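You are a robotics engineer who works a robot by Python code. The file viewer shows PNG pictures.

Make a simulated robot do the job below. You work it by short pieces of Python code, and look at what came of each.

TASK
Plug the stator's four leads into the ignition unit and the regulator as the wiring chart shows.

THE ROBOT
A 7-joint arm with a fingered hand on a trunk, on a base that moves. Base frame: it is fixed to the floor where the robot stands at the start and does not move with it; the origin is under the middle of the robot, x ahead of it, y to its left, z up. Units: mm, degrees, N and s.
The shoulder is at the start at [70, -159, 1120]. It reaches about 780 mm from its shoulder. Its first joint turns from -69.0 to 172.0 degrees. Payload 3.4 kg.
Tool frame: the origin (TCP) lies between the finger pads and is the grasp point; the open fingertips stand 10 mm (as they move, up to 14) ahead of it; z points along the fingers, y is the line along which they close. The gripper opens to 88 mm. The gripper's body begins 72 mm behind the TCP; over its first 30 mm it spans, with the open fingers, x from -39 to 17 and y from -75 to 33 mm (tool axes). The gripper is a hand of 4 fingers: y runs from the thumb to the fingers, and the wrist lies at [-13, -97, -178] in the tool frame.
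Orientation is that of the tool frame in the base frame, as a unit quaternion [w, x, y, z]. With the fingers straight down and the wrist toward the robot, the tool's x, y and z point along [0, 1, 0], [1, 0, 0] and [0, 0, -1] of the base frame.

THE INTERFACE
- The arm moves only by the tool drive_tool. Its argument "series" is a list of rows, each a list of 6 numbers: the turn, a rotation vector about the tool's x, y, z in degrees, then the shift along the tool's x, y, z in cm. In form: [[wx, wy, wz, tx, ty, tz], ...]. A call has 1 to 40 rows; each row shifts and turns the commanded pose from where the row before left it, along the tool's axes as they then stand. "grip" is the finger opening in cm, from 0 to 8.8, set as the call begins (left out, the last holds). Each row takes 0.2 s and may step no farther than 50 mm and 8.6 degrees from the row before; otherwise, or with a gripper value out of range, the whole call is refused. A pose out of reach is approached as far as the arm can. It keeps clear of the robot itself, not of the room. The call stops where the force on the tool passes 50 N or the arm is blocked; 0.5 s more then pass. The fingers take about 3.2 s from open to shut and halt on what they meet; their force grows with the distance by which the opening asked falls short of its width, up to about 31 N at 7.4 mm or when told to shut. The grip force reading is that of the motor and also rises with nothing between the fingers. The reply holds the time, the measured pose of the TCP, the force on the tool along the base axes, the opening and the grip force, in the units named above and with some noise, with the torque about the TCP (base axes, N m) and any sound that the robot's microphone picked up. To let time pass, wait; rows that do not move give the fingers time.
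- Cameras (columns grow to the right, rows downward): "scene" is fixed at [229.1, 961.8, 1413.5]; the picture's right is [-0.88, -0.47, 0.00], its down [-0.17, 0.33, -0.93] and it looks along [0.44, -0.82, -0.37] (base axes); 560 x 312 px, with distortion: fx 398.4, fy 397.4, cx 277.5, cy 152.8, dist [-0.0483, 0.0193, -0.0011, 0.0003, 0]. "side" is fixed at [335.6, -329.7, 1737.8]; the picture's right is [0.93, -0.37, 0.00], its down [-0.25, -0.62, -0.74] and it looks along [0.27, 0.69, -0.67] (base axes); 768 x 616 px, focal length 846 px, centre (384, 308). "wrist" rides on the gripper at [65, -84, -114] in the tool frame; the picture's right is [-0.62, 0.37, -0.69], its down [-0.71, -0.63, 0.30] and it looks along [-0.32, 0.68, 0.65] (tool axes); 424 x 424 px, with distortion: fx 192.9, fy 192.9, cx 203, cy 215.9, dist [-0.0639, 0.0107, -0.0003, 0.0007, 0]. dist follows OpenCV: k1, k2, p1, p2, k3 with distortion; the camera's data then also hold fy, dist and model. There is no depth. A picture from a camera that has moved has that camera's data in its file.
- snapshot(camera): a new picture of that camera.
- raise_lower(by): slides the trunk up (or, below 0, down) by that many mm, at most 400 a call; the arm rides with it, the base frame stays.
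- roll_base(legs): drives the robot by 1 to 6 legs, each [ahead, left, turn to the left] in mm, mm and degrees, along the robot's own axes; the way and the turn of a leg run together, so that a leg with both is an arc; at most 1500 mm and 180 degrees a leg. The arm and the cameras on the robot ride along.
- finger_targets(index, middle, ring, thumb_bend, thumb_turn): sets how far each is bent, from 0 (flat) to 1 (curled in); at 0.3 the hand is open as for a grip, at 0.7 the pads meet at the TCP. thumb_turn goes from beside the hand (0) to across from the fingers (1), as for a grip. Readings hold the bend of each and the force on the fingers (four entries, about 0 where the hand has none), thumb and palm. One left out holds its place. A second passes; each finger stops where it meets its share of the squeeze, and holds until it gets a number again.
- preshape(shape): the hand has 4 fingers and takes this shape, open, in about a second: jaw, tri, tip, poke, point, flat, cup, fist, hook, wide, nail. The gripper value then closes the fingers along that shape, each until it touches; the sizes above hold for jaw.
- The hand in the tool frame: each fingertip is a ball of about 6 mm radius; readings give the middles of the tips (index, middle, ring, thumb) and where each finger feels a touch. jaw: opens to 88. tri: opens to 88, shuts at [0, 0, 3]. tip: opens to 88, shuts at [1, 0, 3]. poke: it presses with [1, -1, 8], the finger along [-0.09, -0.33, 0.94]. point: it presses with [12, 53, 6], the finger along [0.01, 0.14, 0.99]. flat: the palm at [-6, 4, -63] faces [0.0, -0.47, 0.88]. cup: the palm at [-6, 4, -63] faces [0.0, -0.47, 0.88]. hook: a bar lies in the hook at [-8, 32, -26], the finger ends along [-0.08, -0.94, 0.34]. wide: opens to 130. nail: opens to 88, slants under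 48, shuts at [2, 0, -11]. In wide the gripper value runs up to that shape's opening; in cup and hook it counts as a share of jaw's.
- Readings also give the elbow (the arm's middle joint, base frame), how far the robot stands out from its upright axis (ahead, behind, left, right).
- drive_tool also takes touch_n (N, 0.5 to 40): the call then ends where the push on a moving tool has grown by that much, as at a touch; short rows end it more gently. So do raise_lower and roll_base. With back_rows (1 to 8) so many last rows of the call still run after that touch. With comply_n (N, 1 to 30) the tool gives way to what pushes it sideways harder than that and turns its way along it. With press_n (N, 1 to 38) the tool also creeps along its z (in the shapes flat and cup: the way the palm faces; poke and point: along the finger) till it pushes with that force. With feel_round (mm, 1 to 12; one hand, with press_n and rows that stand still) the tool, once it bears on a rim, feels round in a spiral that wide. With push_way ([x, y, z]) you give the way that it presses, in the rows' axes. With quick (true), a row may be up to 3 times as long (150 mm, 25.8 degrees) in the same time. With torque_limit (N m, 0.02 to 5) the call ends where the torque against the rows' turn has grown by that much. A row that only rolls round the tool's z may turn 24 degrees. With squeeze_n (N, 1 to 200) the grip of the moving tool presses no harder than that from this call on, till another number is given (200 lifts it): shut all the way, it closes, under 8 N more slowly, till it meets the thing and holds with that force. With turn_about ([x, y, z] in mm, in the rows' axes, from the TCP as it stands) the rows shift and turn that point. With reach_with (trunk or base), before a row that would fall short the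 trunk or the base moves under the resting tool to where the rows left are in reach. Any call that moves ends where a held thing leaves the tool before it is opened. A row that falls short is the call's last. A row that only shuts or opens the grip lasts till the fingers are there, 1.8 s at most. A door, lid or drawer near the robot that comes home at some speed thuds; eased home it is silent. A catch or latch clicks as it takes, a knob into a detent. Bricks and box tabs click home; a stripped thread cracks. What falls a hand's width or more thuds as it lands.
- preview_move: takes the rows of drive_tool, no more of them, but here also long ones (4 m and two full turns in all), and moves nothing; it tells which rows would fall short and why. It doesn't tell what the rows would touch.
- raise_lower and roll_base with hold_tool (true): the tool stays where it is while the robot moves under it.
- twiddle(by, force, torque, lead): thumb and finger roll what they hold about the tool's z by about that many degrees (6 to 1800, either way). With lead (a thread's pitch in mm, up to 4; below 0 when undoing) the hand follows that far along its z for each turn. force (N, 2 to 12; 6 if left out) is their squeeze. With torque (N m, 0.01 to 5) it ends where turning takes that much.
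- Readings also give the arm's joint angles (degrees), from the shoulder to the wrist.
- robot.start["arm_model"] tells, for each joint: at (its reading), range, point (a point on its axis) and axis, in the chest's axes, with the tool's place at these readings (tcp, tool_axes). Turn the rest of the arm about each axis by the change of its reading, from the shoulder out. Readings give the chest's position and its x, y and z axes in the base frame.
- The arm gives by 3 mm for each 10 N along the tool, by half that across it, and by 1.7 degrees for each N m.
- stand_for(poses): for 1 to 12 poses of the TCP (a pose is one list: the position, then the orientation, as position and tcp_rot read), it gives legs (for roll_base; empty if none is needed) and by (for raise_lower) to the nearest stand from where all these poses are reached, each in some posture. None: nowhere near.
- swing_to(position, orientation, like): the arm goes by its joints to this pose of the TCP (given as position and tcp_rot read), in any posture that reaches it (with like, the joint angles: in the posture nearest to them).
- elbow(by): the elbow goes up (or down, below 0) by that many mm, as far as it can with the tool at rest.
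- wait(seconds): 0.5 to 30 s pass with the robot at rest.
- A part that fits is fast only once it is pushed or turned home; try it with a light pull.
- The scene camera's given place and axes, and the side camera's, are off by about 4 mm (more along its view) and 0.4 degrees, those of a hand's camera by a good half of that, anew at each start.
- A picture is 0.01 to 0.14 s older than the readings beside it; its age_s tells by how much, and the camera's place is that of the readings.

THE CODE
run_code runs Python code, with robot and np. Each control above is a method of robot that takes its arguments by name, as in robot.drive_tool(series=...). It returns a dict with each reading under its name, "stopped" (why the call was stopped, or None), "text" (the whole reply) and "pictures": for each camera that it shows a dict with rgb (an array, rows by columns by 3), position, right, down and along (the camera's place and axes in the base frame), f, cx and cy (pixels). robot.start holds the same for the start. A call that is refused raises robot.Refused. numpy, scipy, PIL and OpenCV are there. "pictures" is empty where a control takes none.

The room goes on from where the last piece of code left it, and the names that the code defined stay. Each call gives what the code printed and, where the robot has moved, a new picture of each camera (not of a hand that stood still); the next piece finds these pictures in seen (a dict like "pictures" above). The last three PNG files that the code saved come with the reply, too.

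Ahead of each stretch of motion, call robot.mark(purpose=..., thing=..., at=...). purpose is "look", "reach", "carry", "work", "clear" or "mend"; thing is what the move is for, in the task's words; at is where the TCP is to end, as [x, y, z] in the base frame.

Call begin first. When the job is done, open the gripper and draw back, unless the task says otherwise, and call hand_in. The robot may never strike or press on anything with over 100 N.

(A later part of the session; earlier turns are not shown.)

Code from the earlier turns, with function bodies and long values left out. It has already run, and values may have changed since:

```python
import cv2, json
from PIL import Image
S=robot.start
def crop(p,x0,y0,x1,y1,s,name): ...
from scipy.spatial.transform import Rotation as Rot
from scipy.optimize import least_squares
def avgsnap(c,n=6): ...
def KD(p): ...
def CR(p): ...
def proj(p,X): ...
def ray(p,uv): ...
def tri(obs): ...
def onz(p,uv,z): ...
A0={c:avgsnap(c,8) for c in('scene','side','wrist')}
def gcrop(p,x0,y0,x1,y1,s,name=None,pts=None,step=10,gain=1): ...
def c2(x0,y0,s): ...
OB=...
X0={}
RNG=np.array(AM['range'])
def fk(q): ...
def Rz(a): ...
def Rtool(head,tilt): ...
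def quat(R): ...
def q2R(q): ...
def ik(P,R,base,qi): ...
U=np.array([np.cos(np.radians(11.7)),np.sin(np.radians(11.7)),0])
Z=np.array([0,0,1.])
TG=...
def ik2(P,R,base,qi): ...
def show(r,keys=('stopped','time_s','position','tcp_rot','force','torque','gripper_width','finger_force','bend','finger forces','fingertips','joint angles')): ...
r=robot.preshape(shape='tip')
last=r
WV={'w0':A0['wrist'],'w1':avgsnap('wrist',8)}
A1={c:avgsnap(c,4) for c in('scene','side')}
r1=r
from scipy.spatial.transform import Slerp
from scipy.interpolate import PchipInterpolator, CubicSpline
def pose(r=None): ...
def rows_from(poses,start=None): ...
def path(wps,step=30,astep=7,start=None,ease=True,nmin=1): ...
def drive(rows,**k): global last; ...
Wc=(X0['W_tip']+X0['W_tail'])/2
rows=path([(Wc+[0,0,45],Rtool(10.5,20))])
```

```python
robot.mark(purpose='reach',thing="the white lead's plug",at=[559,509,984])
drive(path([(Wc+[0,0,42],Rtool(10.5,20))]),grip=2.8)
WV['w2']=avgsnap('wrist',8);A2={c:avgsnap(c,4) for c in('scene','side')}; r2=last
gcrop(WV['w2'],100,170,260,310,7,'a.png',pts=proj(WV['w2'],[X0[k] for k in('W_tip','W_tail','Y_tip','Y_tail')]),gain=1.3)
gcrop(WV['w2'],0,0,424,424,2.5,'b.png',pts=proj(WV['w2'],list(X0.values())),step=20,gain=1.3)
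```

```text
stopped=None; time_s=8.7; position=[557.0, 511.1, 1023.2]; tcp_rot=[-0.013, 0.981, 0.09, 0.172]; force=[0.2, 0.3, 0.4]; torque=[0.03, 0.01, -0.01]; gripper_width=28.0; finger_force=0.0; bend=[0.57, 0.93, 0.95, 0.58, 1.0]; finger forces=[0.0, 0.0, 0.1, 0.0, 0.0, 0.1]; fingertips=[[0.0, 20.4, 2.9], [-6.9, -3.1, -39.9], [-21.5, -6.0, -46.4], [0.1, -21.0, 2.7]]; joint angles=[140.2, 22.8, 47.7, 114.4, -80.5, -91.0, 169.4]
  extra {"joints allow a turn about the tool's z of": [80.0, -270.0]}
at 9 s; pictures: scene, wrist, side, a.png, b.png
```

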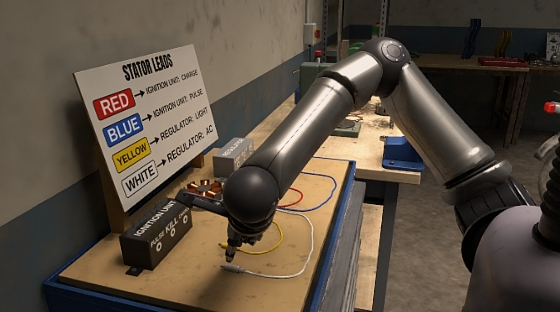

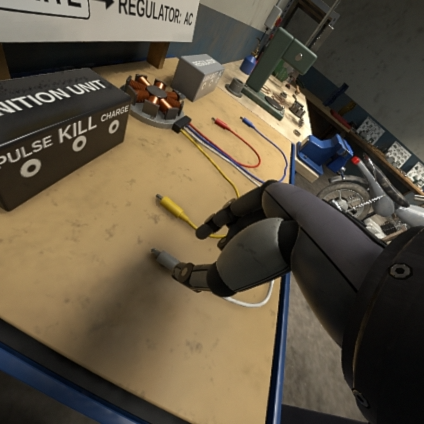

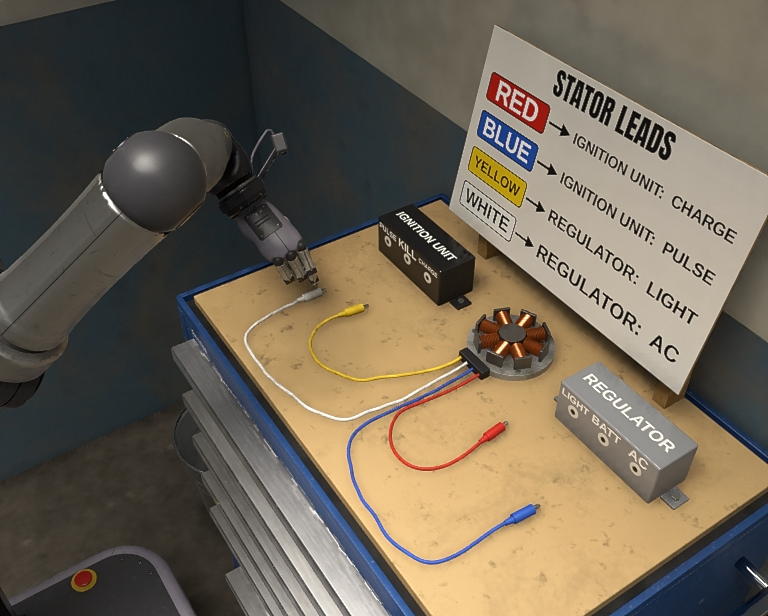

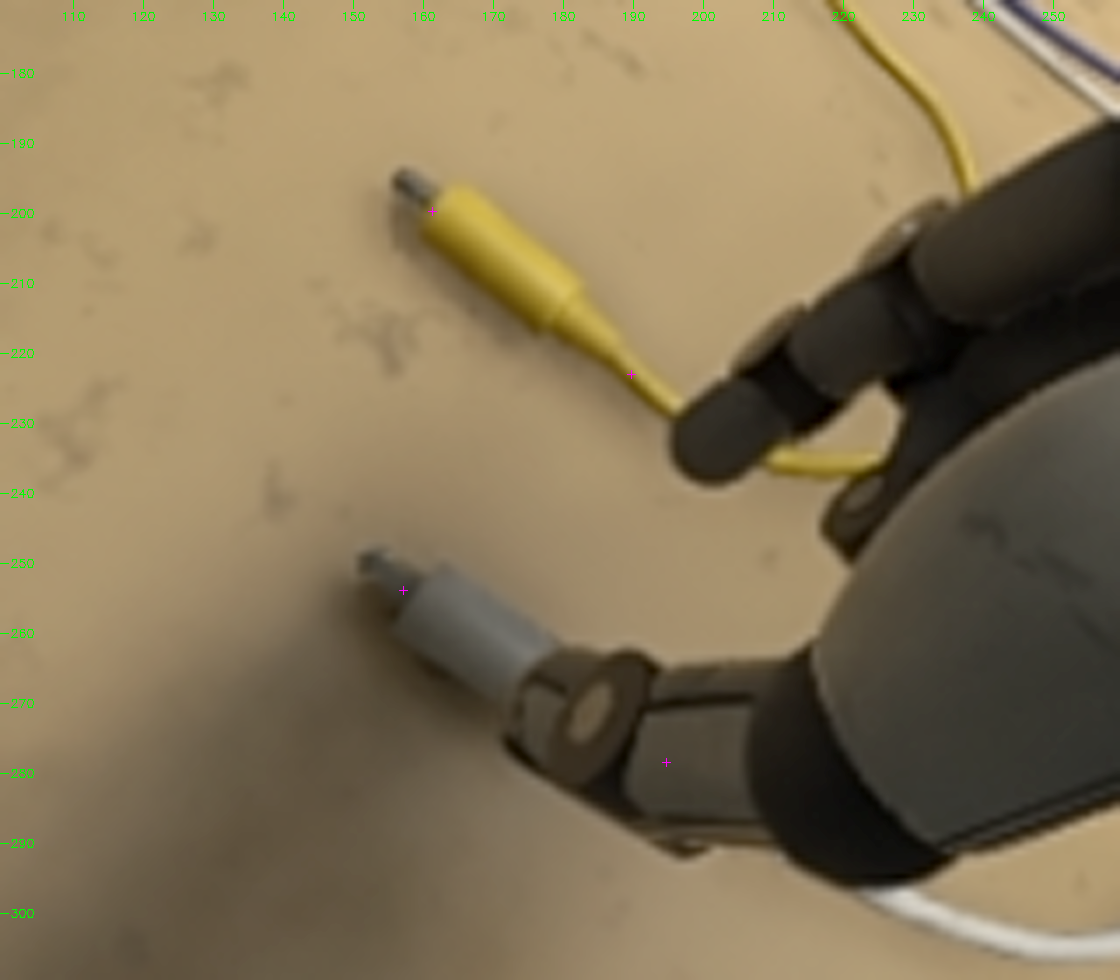

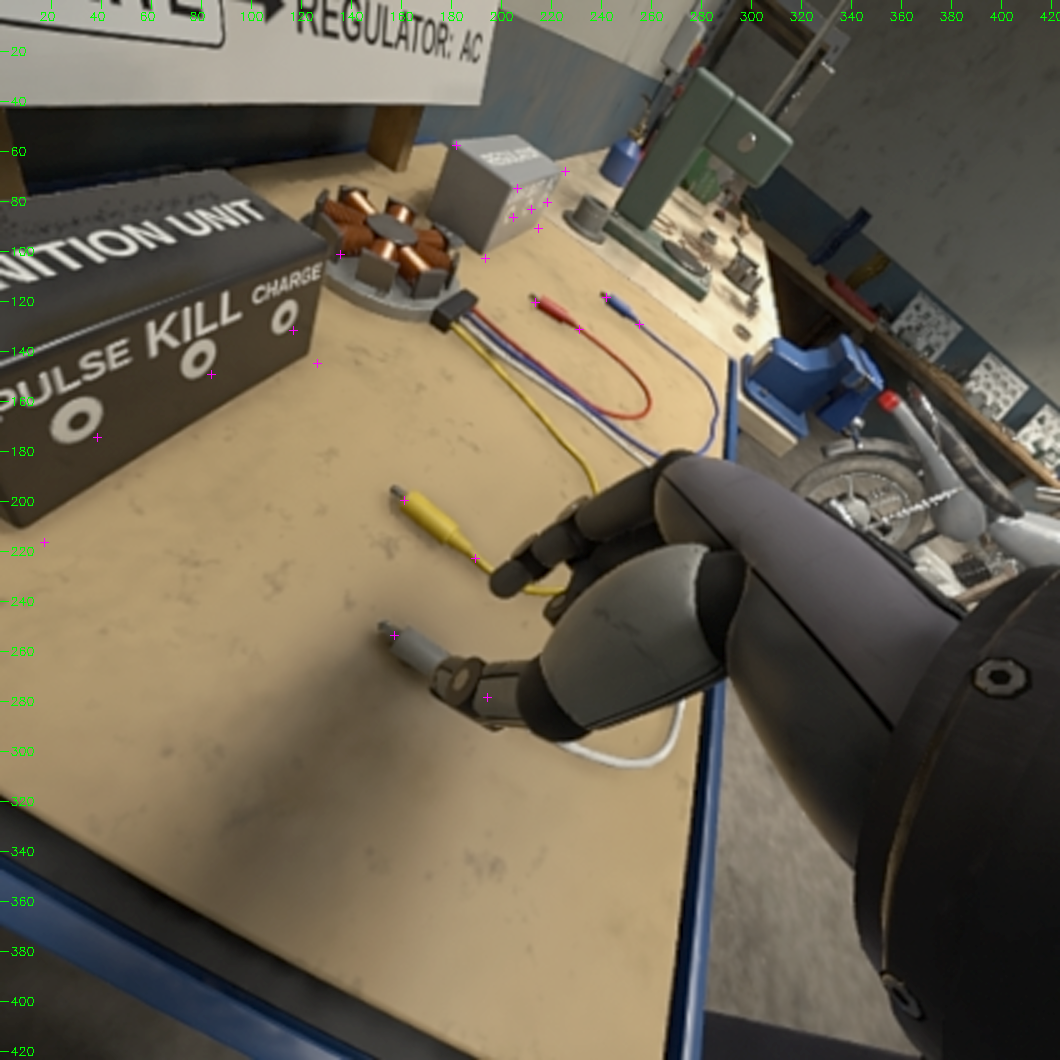

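```python
gcrop(WV['w2'],0,80,150,220,7,'a.png',gain=1.3)
gcrop(WV['w2'],140,35,270,145,9,'b.png',gain=1.0)
gcrop(WV['w1'],220,265,310,370,10,'c.png',gain=1.0)
def tips(r): p,R=pose(r);return np.array(r['fingertips'])@R.T+p
for n,rr in(('w0',S),('w1',r1),('w2',r2)):
    print(n,proj(WV[n],tips(rr)).round(1).tolist())
    p,R=pose(rr);print(R.T@(WV[n]['position']-p),(CR(WV[n])@R).round(4).tolist())
print(proj(A1['side'],tips(r1)),proj(A1['scene'],tips(r1)))
for i in range(4):
    s=robot.snapshot(camera='wrist');print(s.keys(),s['pictures']['wrist']['position'],s['pictures']['wrist']['along'].tolist())
```

```text
w0 [[209.9, 212.0], [217.1, 221.5], [227.9, 230.2], [160.7, 314.5]]
[  65.93  -82.21 -113.6 ] [[-0.6209, 0.3684, -0.6919], [-0.7135, -0.6312, 0.3041], [-0.3246, 0.6825, 0.6548]]
w1 [[211.5, 212.7], [232.0, 252.6], [250.4, 267.9], [160.4, 309.9]]
[  65.61  -84.91 -115.38] [[-0.6182, 0.3692, -0.694], [-0.7152, -0.6304, 0.3017], [-0.3262, 0.6829, 0.6537]]
w2 [[201.4, 235.3], [239.2, 252.0], [258.5, 268.0], [180.2, 274.6]]
[  66.01  -83.31 -113.27] [[-0.6173, 0.3709, -0.6938], [-0.7164, -0.6296, 0.3007], [-0.3253, 0.6827, 0.6545]]
[[262.79 154.76]
 [222.15 144.46]
 [223.13 144.84]
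 [184.15 180.42]] [[241.4  153.72]
 [278.76 130.53]
 [284.25 122.67]
 [311.   160.  ]]
dict_keys(['stopped', 'text', 'taken', 'pictures']) [ 565.   598.  1151.7] [0.0421, -0.6904, -0.7223]
dict_keys(['stopped', 'text', 'taken', 'pictures']) [ 565.   598.  1151.7] [0.0421, -0.6904, -0.7223]
dict_keys(['stopped', 'text', 'taken', 'pictures']) [ 565.   598.  1151.7] [0.0421, -0.6904, -0.7223]
dict_keys(['stopped', 'text', 'taken', 'pictures']) [ 565.   598.  1151.7] [0.0421, -0.6904, -0.7223]
at 9 s; pictures: a.png, b.png, c.png
```

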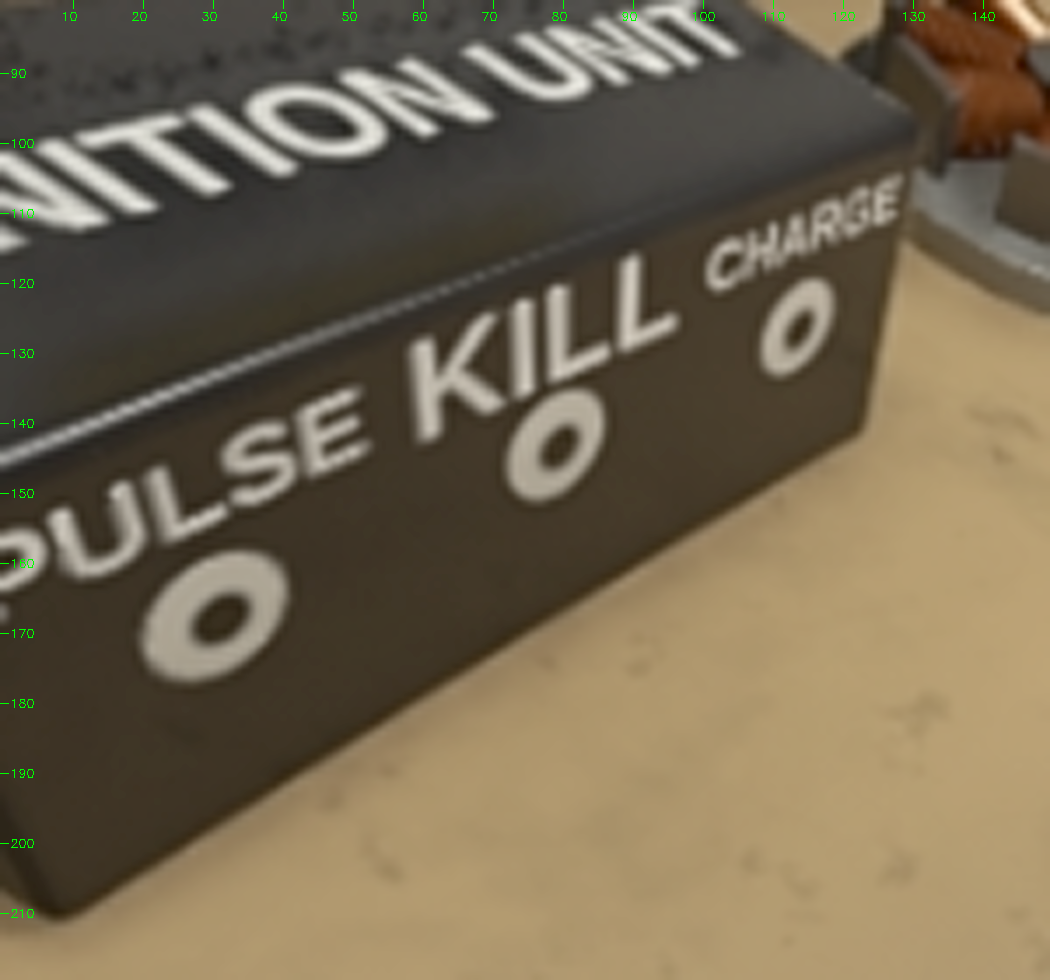

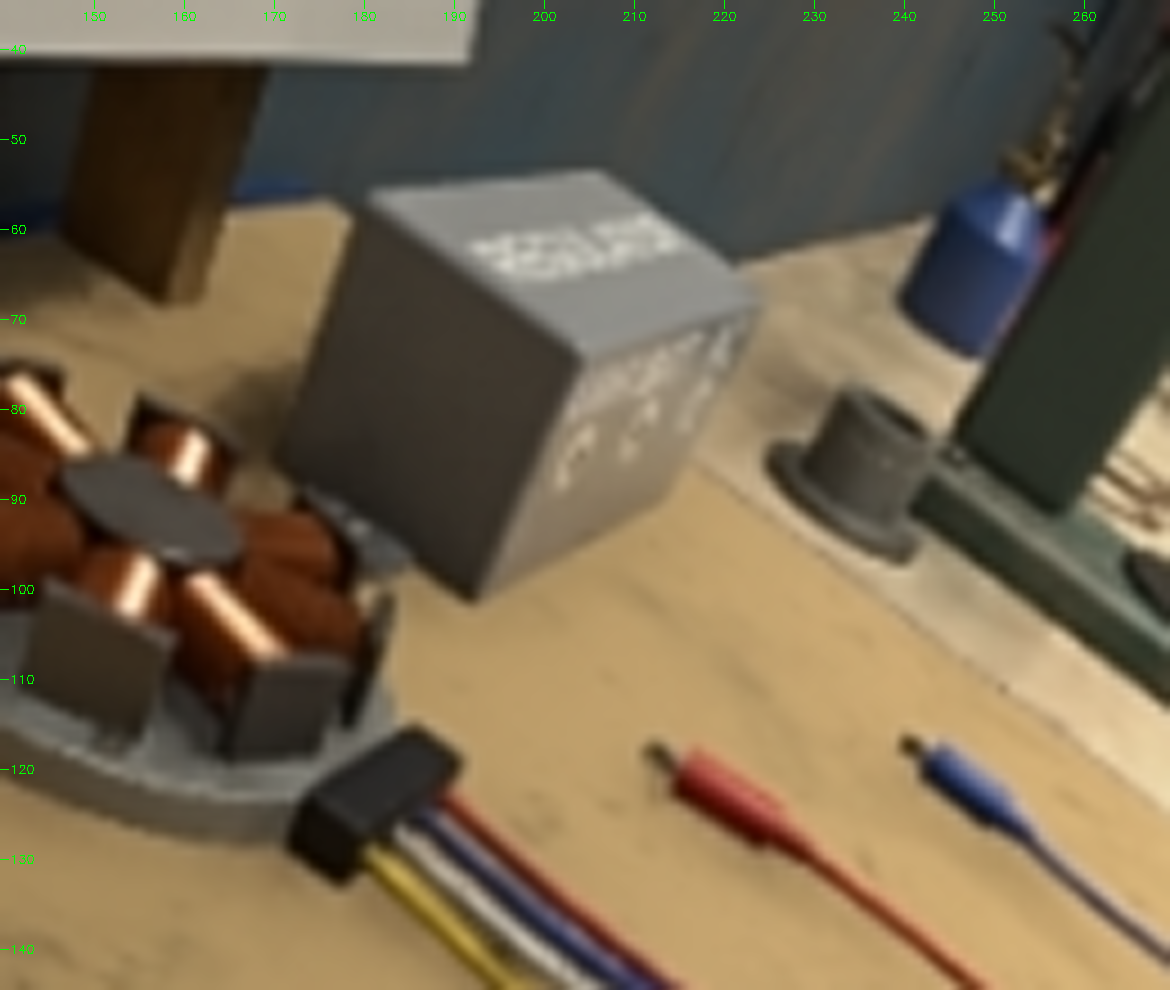

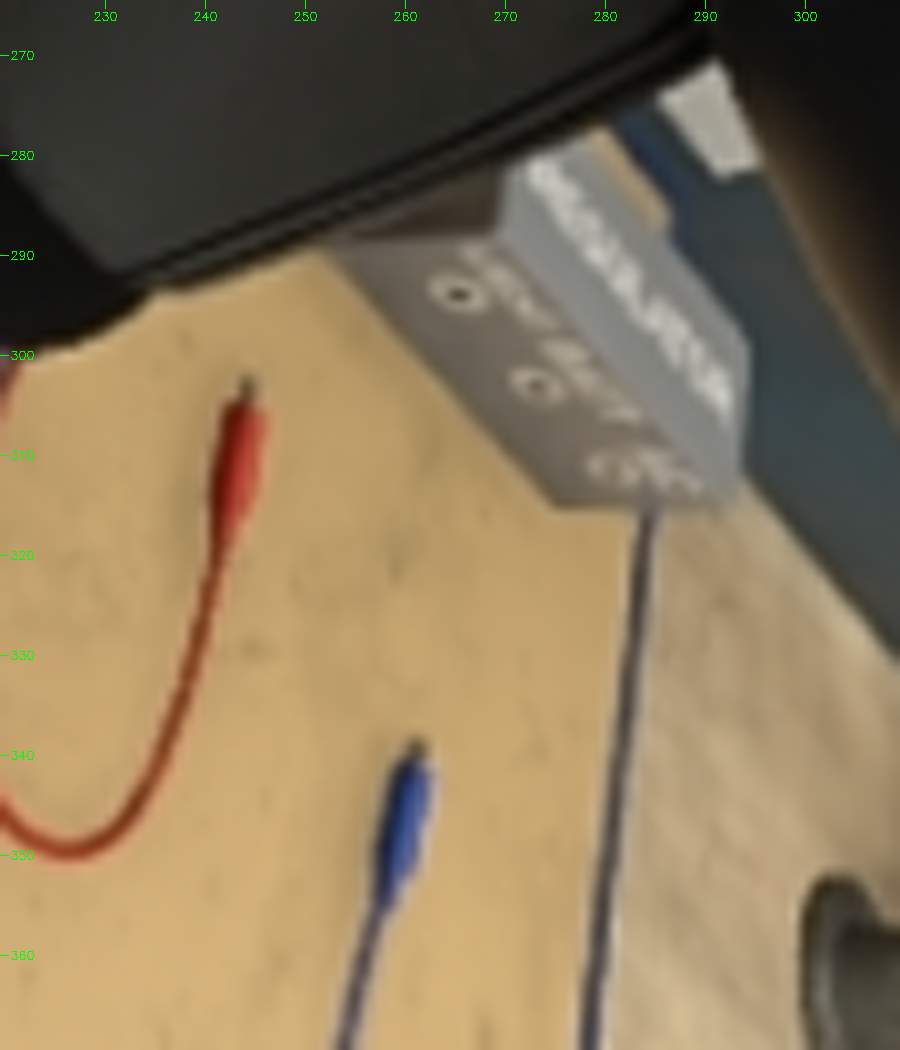

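```python
O=[]  # (point, view, uv, sigma)
for k,o in OB.items():
    sg=.3 if k.isupper() and '_' not in k else (.5 if 'tip' in k else .9)
    for c,uv in o.items(): O.append((k,'w0' if c=='wrist' else c,uv,sg))
a=c2(100,150,7)
O+=[('PULSE','w1',a(562,322),.3),('KILL','w1',a(656,429),.3),('CHARGE','w1',a(745,531),.3),('ig_botFL','w1',a(455,298),.8),('ig_botFR','w1',a(727,603),.8),('W_tip','w1',a(349,613),.6),('Y_tip','w1',a(539,675),.6),('chartBL','w1',a(790,208),.6)]
a=c2(220,265,10)
O+=[('LIGHT','w1',a(459,294),.3),('BATT','w1',a(539,385),.4),('AC','w1',a(614,469),.5),('R_tip','w1',a(247,388),.6),('B_tip','w1',a(417,750),.6),('rg_botFR','w1',a(553,508),.8)]
a=c2(0,80,7)
O+=[('PULSE','w2',a(217,616),.4),('KILL','w2',a(556,446),.3),('CHARGE','w2',a(798,328),.3),('ig_botFR','w2',a(864,432),1.2),('ig_botFL','w2',a(58,926),1.2)]
a=c2(140,35,9)
O+=[('LIGHT','w2',a(575,459),.5),('BATT','w2',a(640,430),.5),('AC','w2',a(695,404),.6),('R_tip','w2',a(657,755),.5),('B_tip','w2',a(911,745),.5),('rg_botFL','w2',a(473,604),.8),('rg_topFL','w2',a(582,360),.8),('rg_topBL','w2',a(366,190),.8),('chartBR','w2',a(469,64),.6)]
a=c2(100,170,7)
O+=[('W_tip','w2',a(374,563),.6),('Y_tip','w2',a(406,182),.6),('Y_tail','w2',a(613,352),1.)]
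O+=[('chartBL','side',c2(370,195,9)(712,123),.6),('chartBR','side',c2(545,355,7)(934,281),.6),('chartBL','scene',c2(110,130,7)(103,575),.6),('chartBR','scene',c2(110,130,7)(760,66),.6),('chartBR','w0',c2(40,0,7)(949,514),.6)]
X0['chartBL']=np.array([775,537,1048.]);X0['chartBR']=np.array([862,131,1046.])
def orth(M): u,s,vt=np.linalg.svd(M);return u@vt
MP=np.array([65.3,-83.7,-114.]);MR=orth(np.mean([CR(WV[n])@pose(rr)[1] for n,rr in(('w0',S),('w1',r1),('w2',r2))],0))
def campose(p):
    R=orth(CR(p)).T@MR;return p['position']-R@MP,R
# fingertip sightings: (view, tool point, wrist view giving the pose, uv, sigma)
FT=[('w2',r2['fingertips'][0],'w2',c2(100,170,7)(712,443),.7),('w0',S['fingertips'][0],'w0',c2(140,160,6)(422,287),1.5)][:1]
FT+=[('scene',r1['fingertips'][0],'w1',c2(230,50,8)(131,850),1.),('scene',r1['fingertips'][3],'w1',c2(230,50,8)(680,900),1.),('side',r1['fingertips'][0],'w1',c2(120,50,7)(986,742),1.5),('side',r1['fingertips'][3],'w1',c2(120,50,7)(440,925),1.5)]
def adj(p,d,own=False):
    q=dict(p);C=orth(CR(p))
    q['position']=p['position']+C.T@d[:3]
    C=Rot.from_rotvec(np.radians(d[3:])).as_matrix()@C
    q['right'],q['down'],q['along']=C;return q
EXTRA=[]
def BA(verbose=True):
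    global XB,DC
    names=sorted({o[0] for o in O});idx={n:i for i,n in enumerate(names)}
    def cams(x):
        c={'side':adj(A0['side'],x[0:6]),'scene':adj(A0['scene'],x[6:12])}
        for n,p in WV.items(): c[n]=adj(p,x[12:18])
        return c
    views=sorted({o[1] for o in O});by={v:[o for o in O if o[1]==v] for v in views}
    def f(x,det=False):
        c=cams(x);X=x[18:].reshape(-1,3);res=[]
        for v in views:
            e=proj(c[v],X[[idx[o[0]] for o in by[v]]])-np.array([o[2] for o in by[v]])
            if det: print(v,'rms',np.sqrt((e**2).mean()).round(2),[(o[0],ee.round(1).tolist()) for o,ee in zip(by[v],e) if np.abs(ee).max()>2*o[3]])
            res.append((e/np.array([o[3] for o in by[v]])[:,None]).ravel())
        for v,t,wv,uv,sg in FT:
            p,R=campose(WV[wv]);e=proj(c[v],p+R@np.array(t))[0]-uv;res.append(e/sg)
            if det: print('tip',v,e)
        res.append(x[:18]/np.r_[3,3,6,.35,.35,.35,3,3,6,.35,.35,.35,2,2,3,.25,.25,.25])
        zs=X[[idx[k] for k in('PULSE','KILL','CHARGE','LIGHT','BATT','AC')],2];res.append((zs-zs.mean())/.2)
        for g in EXTRA: res.append(np.atleast_1d(g({n:X[i] for n,i in idx.items()})))
        return np.concatenate(res)
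    x0=np.r_[np.zeros(18),np.concatenate([X0[n] for n in names])]
    s=least_squares(f,x0,loss='soft_l1',f_scale=2);x=s.x
    sd=np.sqrt(np.diag(np.linalg.inv(s.jac.T@s.jac)))
    DC={'side':x[:6],'scene':x[6:12],'wrist':x[12:18]};XB={n:x[18+3*i:21+3*i] for n,i in idx.items()}
    if verbose:
        f(x,True);print(DC,sd[12:18])
        for n,i in idx.items(): print(n,XB[n],sd[18+3*i:21+3*i])
BA()
print(campose(WV['w2'])[0],Wc+[0,0,42],campose(WV['w1'])[0],campose(WV['w0'])[0])
```

```text
scene rms 0.18 []
side rms 0.13 []
w0 rms 0.19 []
w1 rms 0.25 []
w2 rms 0.22 []
tip w2 [0.01 0.43]
tip scene [-0.3  -0.07]
tip scene [ 0.31 -0.53]
tip side [0.24 0.32]
tip side [-0.3  -0.27]
{'side': array([ 0.17,  0.18, -3.66, -0.1 , -0.1 ,  0.01]), 'scene': array([-2.29, -3.71, -5.16,  0.01,  0.22, -0.46]), 'wrist': array([-0.2 ,  2.23,  0.71, -0.32,  0.13, -0.08])} [0.66 0.56 0.83 0.09 0.1  0.05]
AC [ 788.87   84.96 1010.96] [0.61 0.9  1.06]
BATT [ 779.22  131.94 1010.94] [0.55 0.85 1.06]
B_tail [639.98  91.95 982.69] [1.29 1.56 2.29]
B_tip [682.59  97.82 983.09] [0.68 0.94 1.29]
CHARGE [ 711.77  456.89 1010.99] [0.47 0.61 1.03]
KILL [ 701.99  503.93 1010.9 ] [0.5  0.57 1.03]
LIGHT [ 769.66  179.07 1010.95] [0.51 0.82 1.05]
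PULSE [ 692.2   550.82 1010.98] [0.55 0.51 1.04]
R_tail [663.52 198.33 983.48] [1.25 1.6  2.07]
R_tip [704.57 212.35 982.77] [0.62 0.88 1.22]
W_tail [542.39 507.36 983.68] [1.12 1.47 1.57]
W_tip [585.08 515.06 983.16] [0.54 0.62 1.11]
Y_tail [584.46 459.74 983.1 ] [0.85 1.12 1.39]
Y_tip [626.97 463.25 983.27] [0.58 0.71 1.11]
chartBL [ 780.08  540.3  1051.37] [1.02 0.96 1.39]
chartBR [ 865.52  129.45 1050.42] [0.93 1.09 1.44]
ig_botFL [688.12 576.49 978.31] [1.14 0.76 1.67]
ig_botFR [718.16 431.97 978.57] [1.08 1.12 1.54]
ig_topFL [ 687.9   574.81 1038.26] [1.29 1.43 1.63]
ig_topFR [ 717.82  431.13 1039.73] [1.24 1.56 1.7 ]
rg_botFL [765.85 204.36 978.33] [1.05 1.22 1.59]
rg_botFR [796.01  59.82 977.99] [1.32 1.32 1.89]
rg_topBL [ 821.61  216.41 1038.34] [1.05 1.24 1.49]
rg_topFL [ 765.83  204.43 1036.7 ] [1.   1.21 1.47]
rg_topFR [ 796.32   60.46 1037.12] [1.58 1.45 2.13]
[ 557.93  510.87 1022.77] [ 559.17  509.11 1023.96] [ 470.81  512.32 1206.88] [ 379.65 -101.3  1205.08]
at 9 s; pictures: none, as the robot has not moved
```

```python
def cam(p,c): return adj(p,DC[c])
def unit(v): return v/np.linalg.norm(v)
def rect(p,o,d,a0=-50,a1=10,hw=12,s=16,gain=1.2,label=''):
    d=unit(d);n=unit(np.cross(o-p['position'],d))
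    aa,bb=np.meshgrid(a0+(np.arange((a1-a0)*s)+.5)/s,-hw+(np.arange(2*hw*s)+.5)/s)
    uv=proj(p,(o+aa[...,None]*d+bb[...,None]*n).reshape(-1,3)).reshape(*aa.shape,2).astype(np.float32)
    im=cv2.remap(p['rgb'],uv[...,0],uv[...,1],cv2.INTER_CUBIC)
    im=np.clip(255*(im/255.)**(1/gain),0,255).astype(np.uint8)
    for a in range(int(np.ceil(a0/5))*5,a1,5):
        X=int((a-a0)*s);cv2.line(im,(X,0),(X,10),(0,255,0),1);cv2.putText(im,str(a),(X-10,22),0,.4,(0,255,0),1)
        for b in(-5,0,5): cv2.circle(im,(X,int((b+hw)*s)),1,(255,0,255),-1)
    cv2.putText(im,label+' down='+str(n.round(2)),(5,im.shape[0]-8),0,.5,(0,255,0),1)
    return im
ims=[rect(cam(WV['w2'],'wrist'),XB['Y_tip'],XB['Y_tip']-XB['Y_tail'],hw=9),rect(cam(A0['side'],'side'),XB['B_tip'],XB['B_tip']-XB['B_tail'],hw=9),rect(cam(A0['side'],'side'),XB['R_tip'],XB['R_tip']-XB['R_tail'],hw=9)]
Image.fromarray(np.vstack(ims)).save('a.png')
d=XB['W_tip']-XB['W_tail'];print(np.degrees(np.arctan2(d[1],d[0])))
ims=[rect(p,XB['W_tip'],d,hw=9) for p in(cam(WV['w2'],'wrist'),cam(WV['w1'],'wrist'),cam(A0['side'],'side'),cam(A0['scene'],'scene'))]
Image.fromarray(np.vstack(ims)).save('b.png')
```

```text
10.223549130581421
at 9 s; pictures: a.png, b.png
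```

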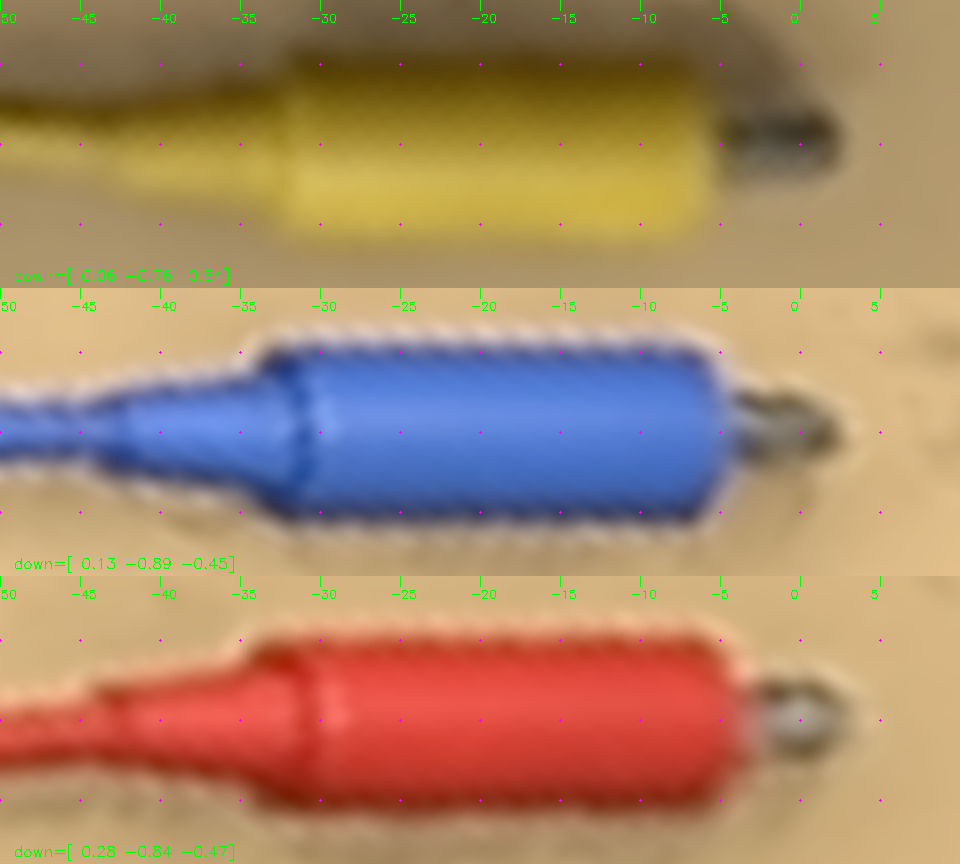

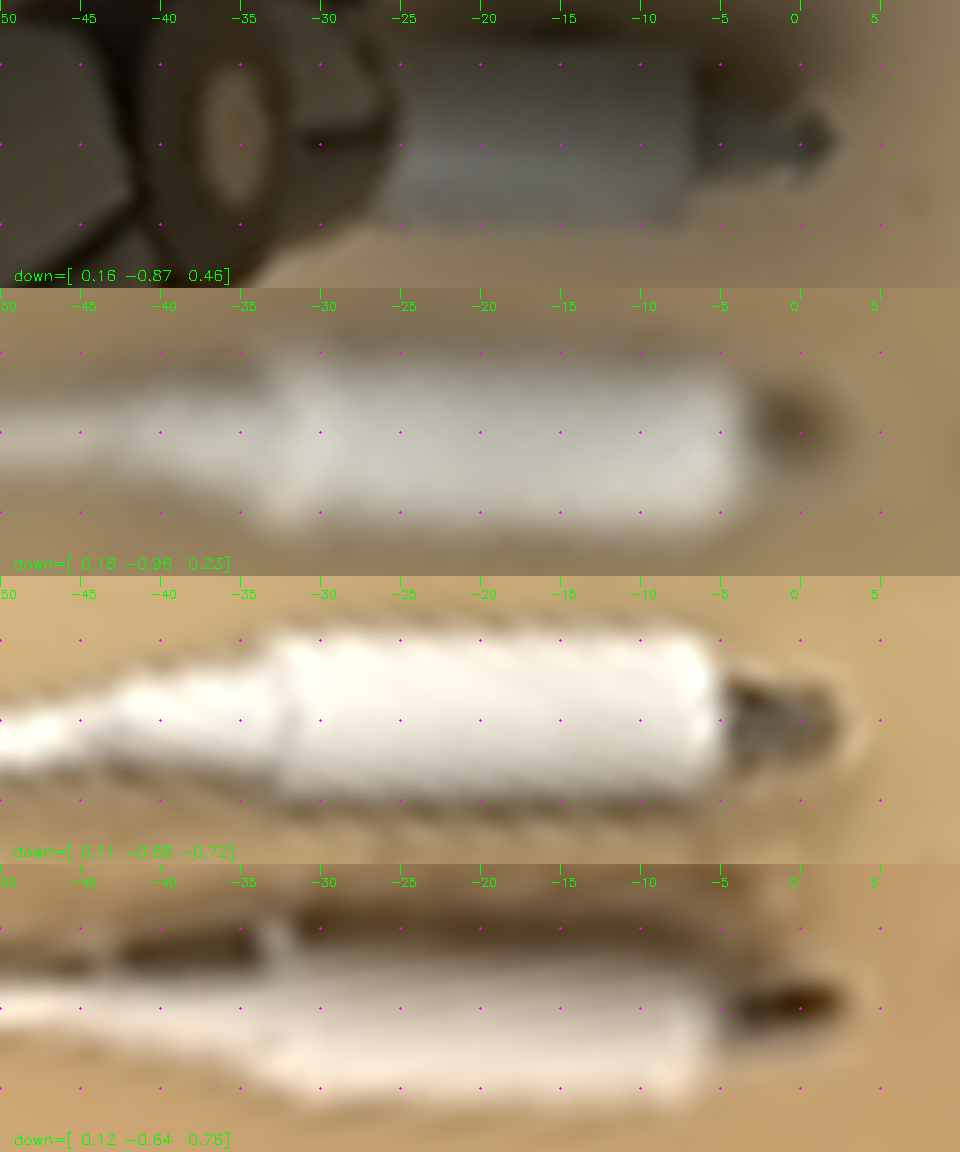

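```python
LOG=[]
def pose(r=None):
    r=r or last
    if r['pictures'] and 'wrist' in r['pictures']: return campose(r['pictures']['wrist'])
    return np.array(r['position'],float),q2R(r['tcp_rot'])
def drive(rows,**k):
    global last
    last=robot.drive_tool(series=rows,**k);LOG.append(last);show(last)
    p,R=pose();print('  campose',p,'head/tilt/roll',Rot.from_matrix(R@np.diag([1.,-1,-1])).as_euler('ZYX',degrees=True));return last
U=np.array([np.cos(np.radians(11.72)),np.sin(np.radians(11.72)),0]);V=np.array([-U[1],U[0],0])
def grasp_pose(tip,head,z=983.8,a=-22.5,tilt=20):
    R=Rtool(head,tilt);g=tip+a*Rz(head)[:,0];g[2]=z
    return g-R@np.array([0,-.3,3.]),R
gp,gR=grasp_pose(XB['W_tip'],10.2);print(gp)
robot.mark(purpose='reach',thing="the white lead's plug",at=gp.tolist())
drive(path([(gp+[0,0,18],gR),(gp+[0,0,2.5],gR)],step=10))
WV['w3']=avgsnap('wrist',6)
gcrop(WV['w3'],130,200,250,310,9,'a.png',pts=proj(cam(WV['w3'],'wrist'),[XB[k] for k in('W_tip','W_tail','Y_tip','Y_tail')]+list(tips(last))),gain=1.6)
```

```text
[561.98 510.6  986.62]
stopped=None; time_s=10.2; position=[562.1, 509.8, 989.9]; tcp_rot=[-0.015, 0.98, 0.09, 0.175]; force=[0.1, 0.1, -1.1]; torque=[0.02, -0.03, 0.01]; gripper_width=28.0; finger_force=0.1; bend=[0.57, 0.93, 0.95, 0.58, 1.0]; finger forces=[0.1, 0.0, 0.0, 0.0, 0.1, 0.0]; fingertips=[[0.0, 20.4, 2.9], [-6.9, -3.1, -39.9], [-21.5, -6.0, -46.4], [0.1, -21.0, 2.7]]; joint angles=[140.8, 17.2, 40.3, 115.2, -79.9, -81.8, 172.4]
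  extra {"joints allow a turn about the tool's z of": [80.0, -270.0]}
  campose [562.1 509.8 989.9] head/tilt/roll [ 10.52 -20.24  -0.13]
at 10 s; pictures: scene, wrist, side, a.png
```

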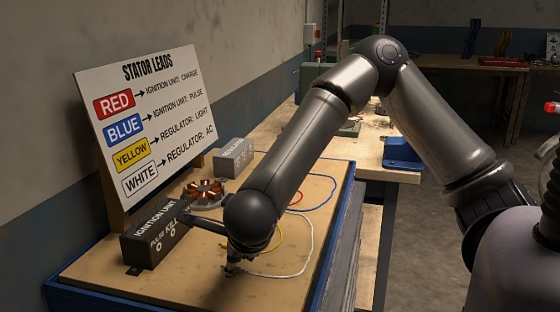

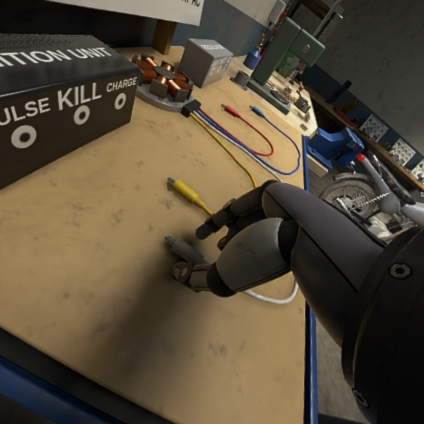

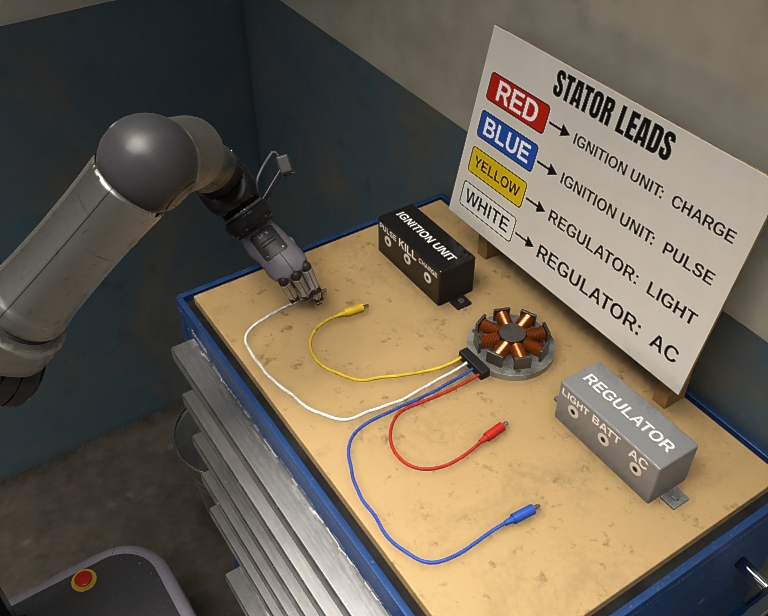

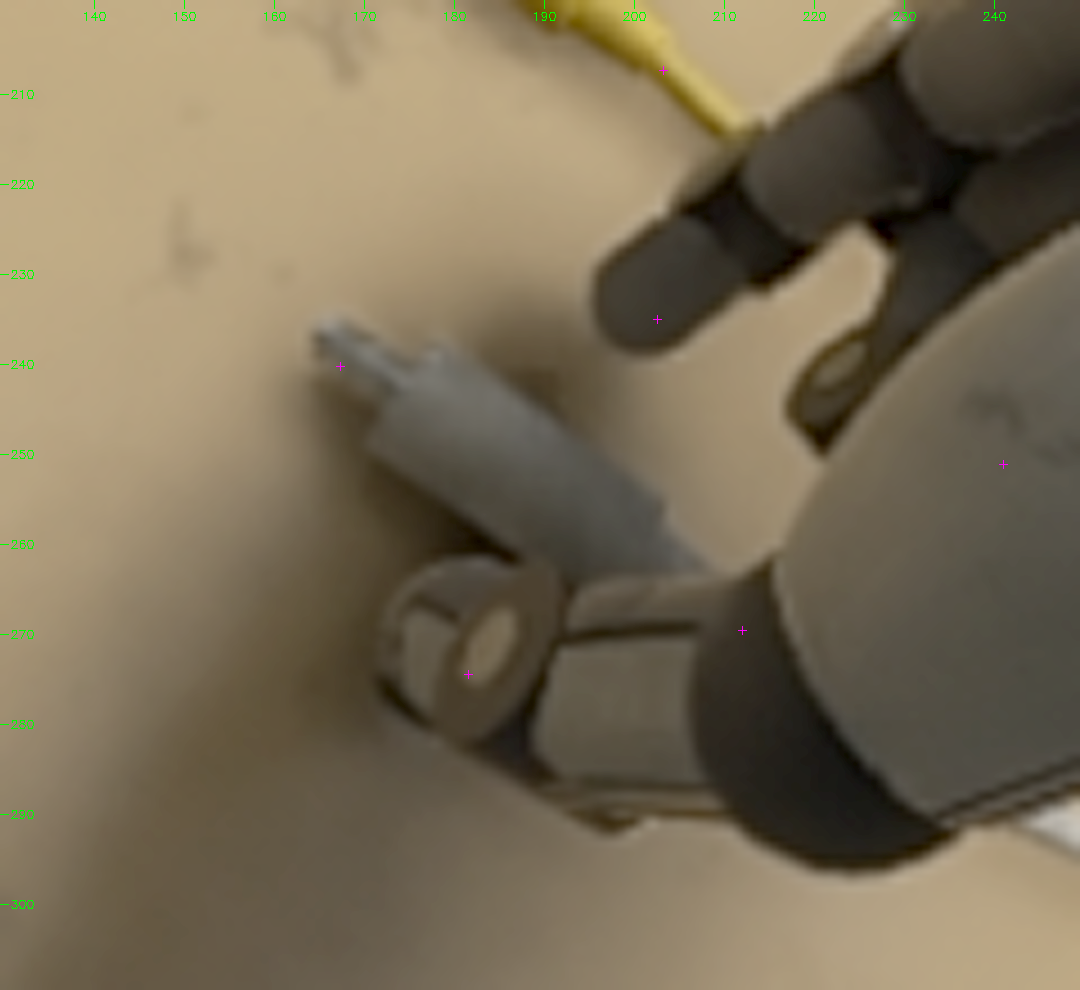

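```python
print(campose(WV['w3'])[0],campose(seen['wrist'])[0],campose(last['pictures']['wrist'])[0])
p=r2['pictures']['wrist'];print(campose(p)[0],r2['position'],campose(S['pictures']['wrist'])[0],S['position'])
def ring(p,X,show=None):
    # centre of the pale ring on the box face, in the picture
    s=6;g=(np.arange(-14*s,14*s+1))/s;vv,zz=np.meshgrid(g,g)
    uv=proj(p,(X-vv[...,None]*V-zz[...,None]*Z).reshape(-1,3)).reshape(*vv.shape,2).astype(np.float32)
    im=cv2.remap(p['rgb'].astype(np.float32).mean(2),uv[...,0],uv[...,1],cv2.INTER_CUBIC)
    t=np.arange(-9*s,9*s+1)/s;rr=np.hypot(*np.meshgrid(t,t));T=cv2.GaussianBlur(((rr>3)&(rr<7.5)).astype(np.float32),(0,0),4)
    m=cv2.matchTemplate(im,T,cv2.TM_CCOEFF_NORMED);_,mx,_,(i,j)=cv2.minMaxLoc(m)
    dv,dz=i/s-5,j/s-5
    return proj(p,X-dv*V-dz*Z)[0],mx,(-dv,-dz)
for n in('w2','w3'):
  for k in('PULSE','KILL','CHARGE','LIGHT','BATT','AC'): print(n,k,ring(cam(WV[n],'wrist'),XB[k]),[np.round(o[2],2) for o in O if o[0]==k and o[1]==n])
gcrop(WV['w3'],150,15,280,125,9,'a.png')
gcrop(WV['w3'],150,165,230,225,12,'b.png')
```

```text
Traceback (most recent call last):
  File "code15", line 2, in <module>
    print(campose(WV['w3'])[0],campose(seen['wrist'])[0],campose(last['pictures']['wrist'])[0])
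                                                                 ~~~~~~~~~~~~~~~~^^^^^^^^^
KeyError: 'wrist'
at 10 s; pictures: none, as the robot has not moved
```

```python
print(campose(WV['w3'])[0],campose(seen['wrist'])[0],last['position'],last['pictures'].keys())
def ring(p,X,show=None):
    s=6;g=(np.arange(-14*s,14*s+1))/s;vv,zz=np.meshgrid(g,g)
    uv=proj(p,(X-vv[...,None]*V-zz[...,None]*Z).reshape(-1,3)).reshape(*vv.shape,2).astype(np.float32)
    im=cv2.remap(p['rgb'].astype(np.float32).mean(2),uv[...,0],uv[...,1],cv2.INTER_CUBIC)
    t=np.arange(-9*s,9*s+1)/s;rr=np.hypot(*np.meshgrid(t,t));T=cv2.GaussianBlur(((rr>3)&(rr<7.5)).astype(np.float32),(0,0),4)
    m=cv2.matchTemplate(im,T,cv2.TM_CCOEFF_NORMED);_,mx,_,(i,j)=cv2.minMaxLoc(m)
    dv,dz=i/s-5,j/s-5
    return proj(p,X-dv*V-dz*Z)[0],round(mx,2),np.array([-dv,-dz])
for n in('w2','w3'):
  for k in('PULSE','KILL','CHARGE','LIGHT','BATT','AC'): print(n,k,ring(cam(WV[n],'wrist'),XB[k]),[np.round(o[2],2) for o in O if o[0]==k and o[1]==n])
gcrop(WV['w3'],150,15,280,125,9,'a.png')
gcrop(WV['w3'],150,165,230,225,12,'b.png')
```

```text
[564.03 509.11 989.58] [564.03 509.11 989.58] [562.1, 509.8, 989.9] dict_keys([])
w2 PULSE (array([ 30.76, 167.7 ]), 0.89, array([-0.17, -0.33])) [array([ 30.5, 167.5])]
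w2 KILL (array([ 79.18, 143.13]), 0.89, array([-0.33, -0.17])) [array([ 78.93, 143.21])]
w2 CHARGE (array([113.59, 126.36]), 0.89, array([-0.33, -0.17])) [array([113.5 , 126.36])]
w2 LIGHT (array([203.26,  85.22]), 0.52, array([3.33, 0.83])) [array([203.39,  85.5 ])]
w2 BATT (array([210.57,  82.21]), 0.36, array([4.  , 0.83])) [array([210.61,  82.28])]
w2 AC (array([216.77,  79.56]), 0.61, array([5., 1.])) [array([216.72,  79.39])]
w3 PULSE (array([ 23.98, 136.62]), 0.9, array([-1.17,  1.33])) []
w3 KILL (array([ 81.68, 114.7 ]), 0.92, array([-1.  ,  1.33])) []
w3 CHARGE (array([120.03, 100.93]), 0.91, array([-0.5 ,  1.17])) []
w3 LIGHT (array([212.03,  70.54]), 0.48, array([2.33, 1.17])) []
w3 BATT (array([218.66,  68.88]), 0.62, array([4.5, 0.5])) []
w3 AC (array([224.69,  66.87]), 0.43, array([5., 1.])) []
at 10 s; pictures: a.png, b.png
```

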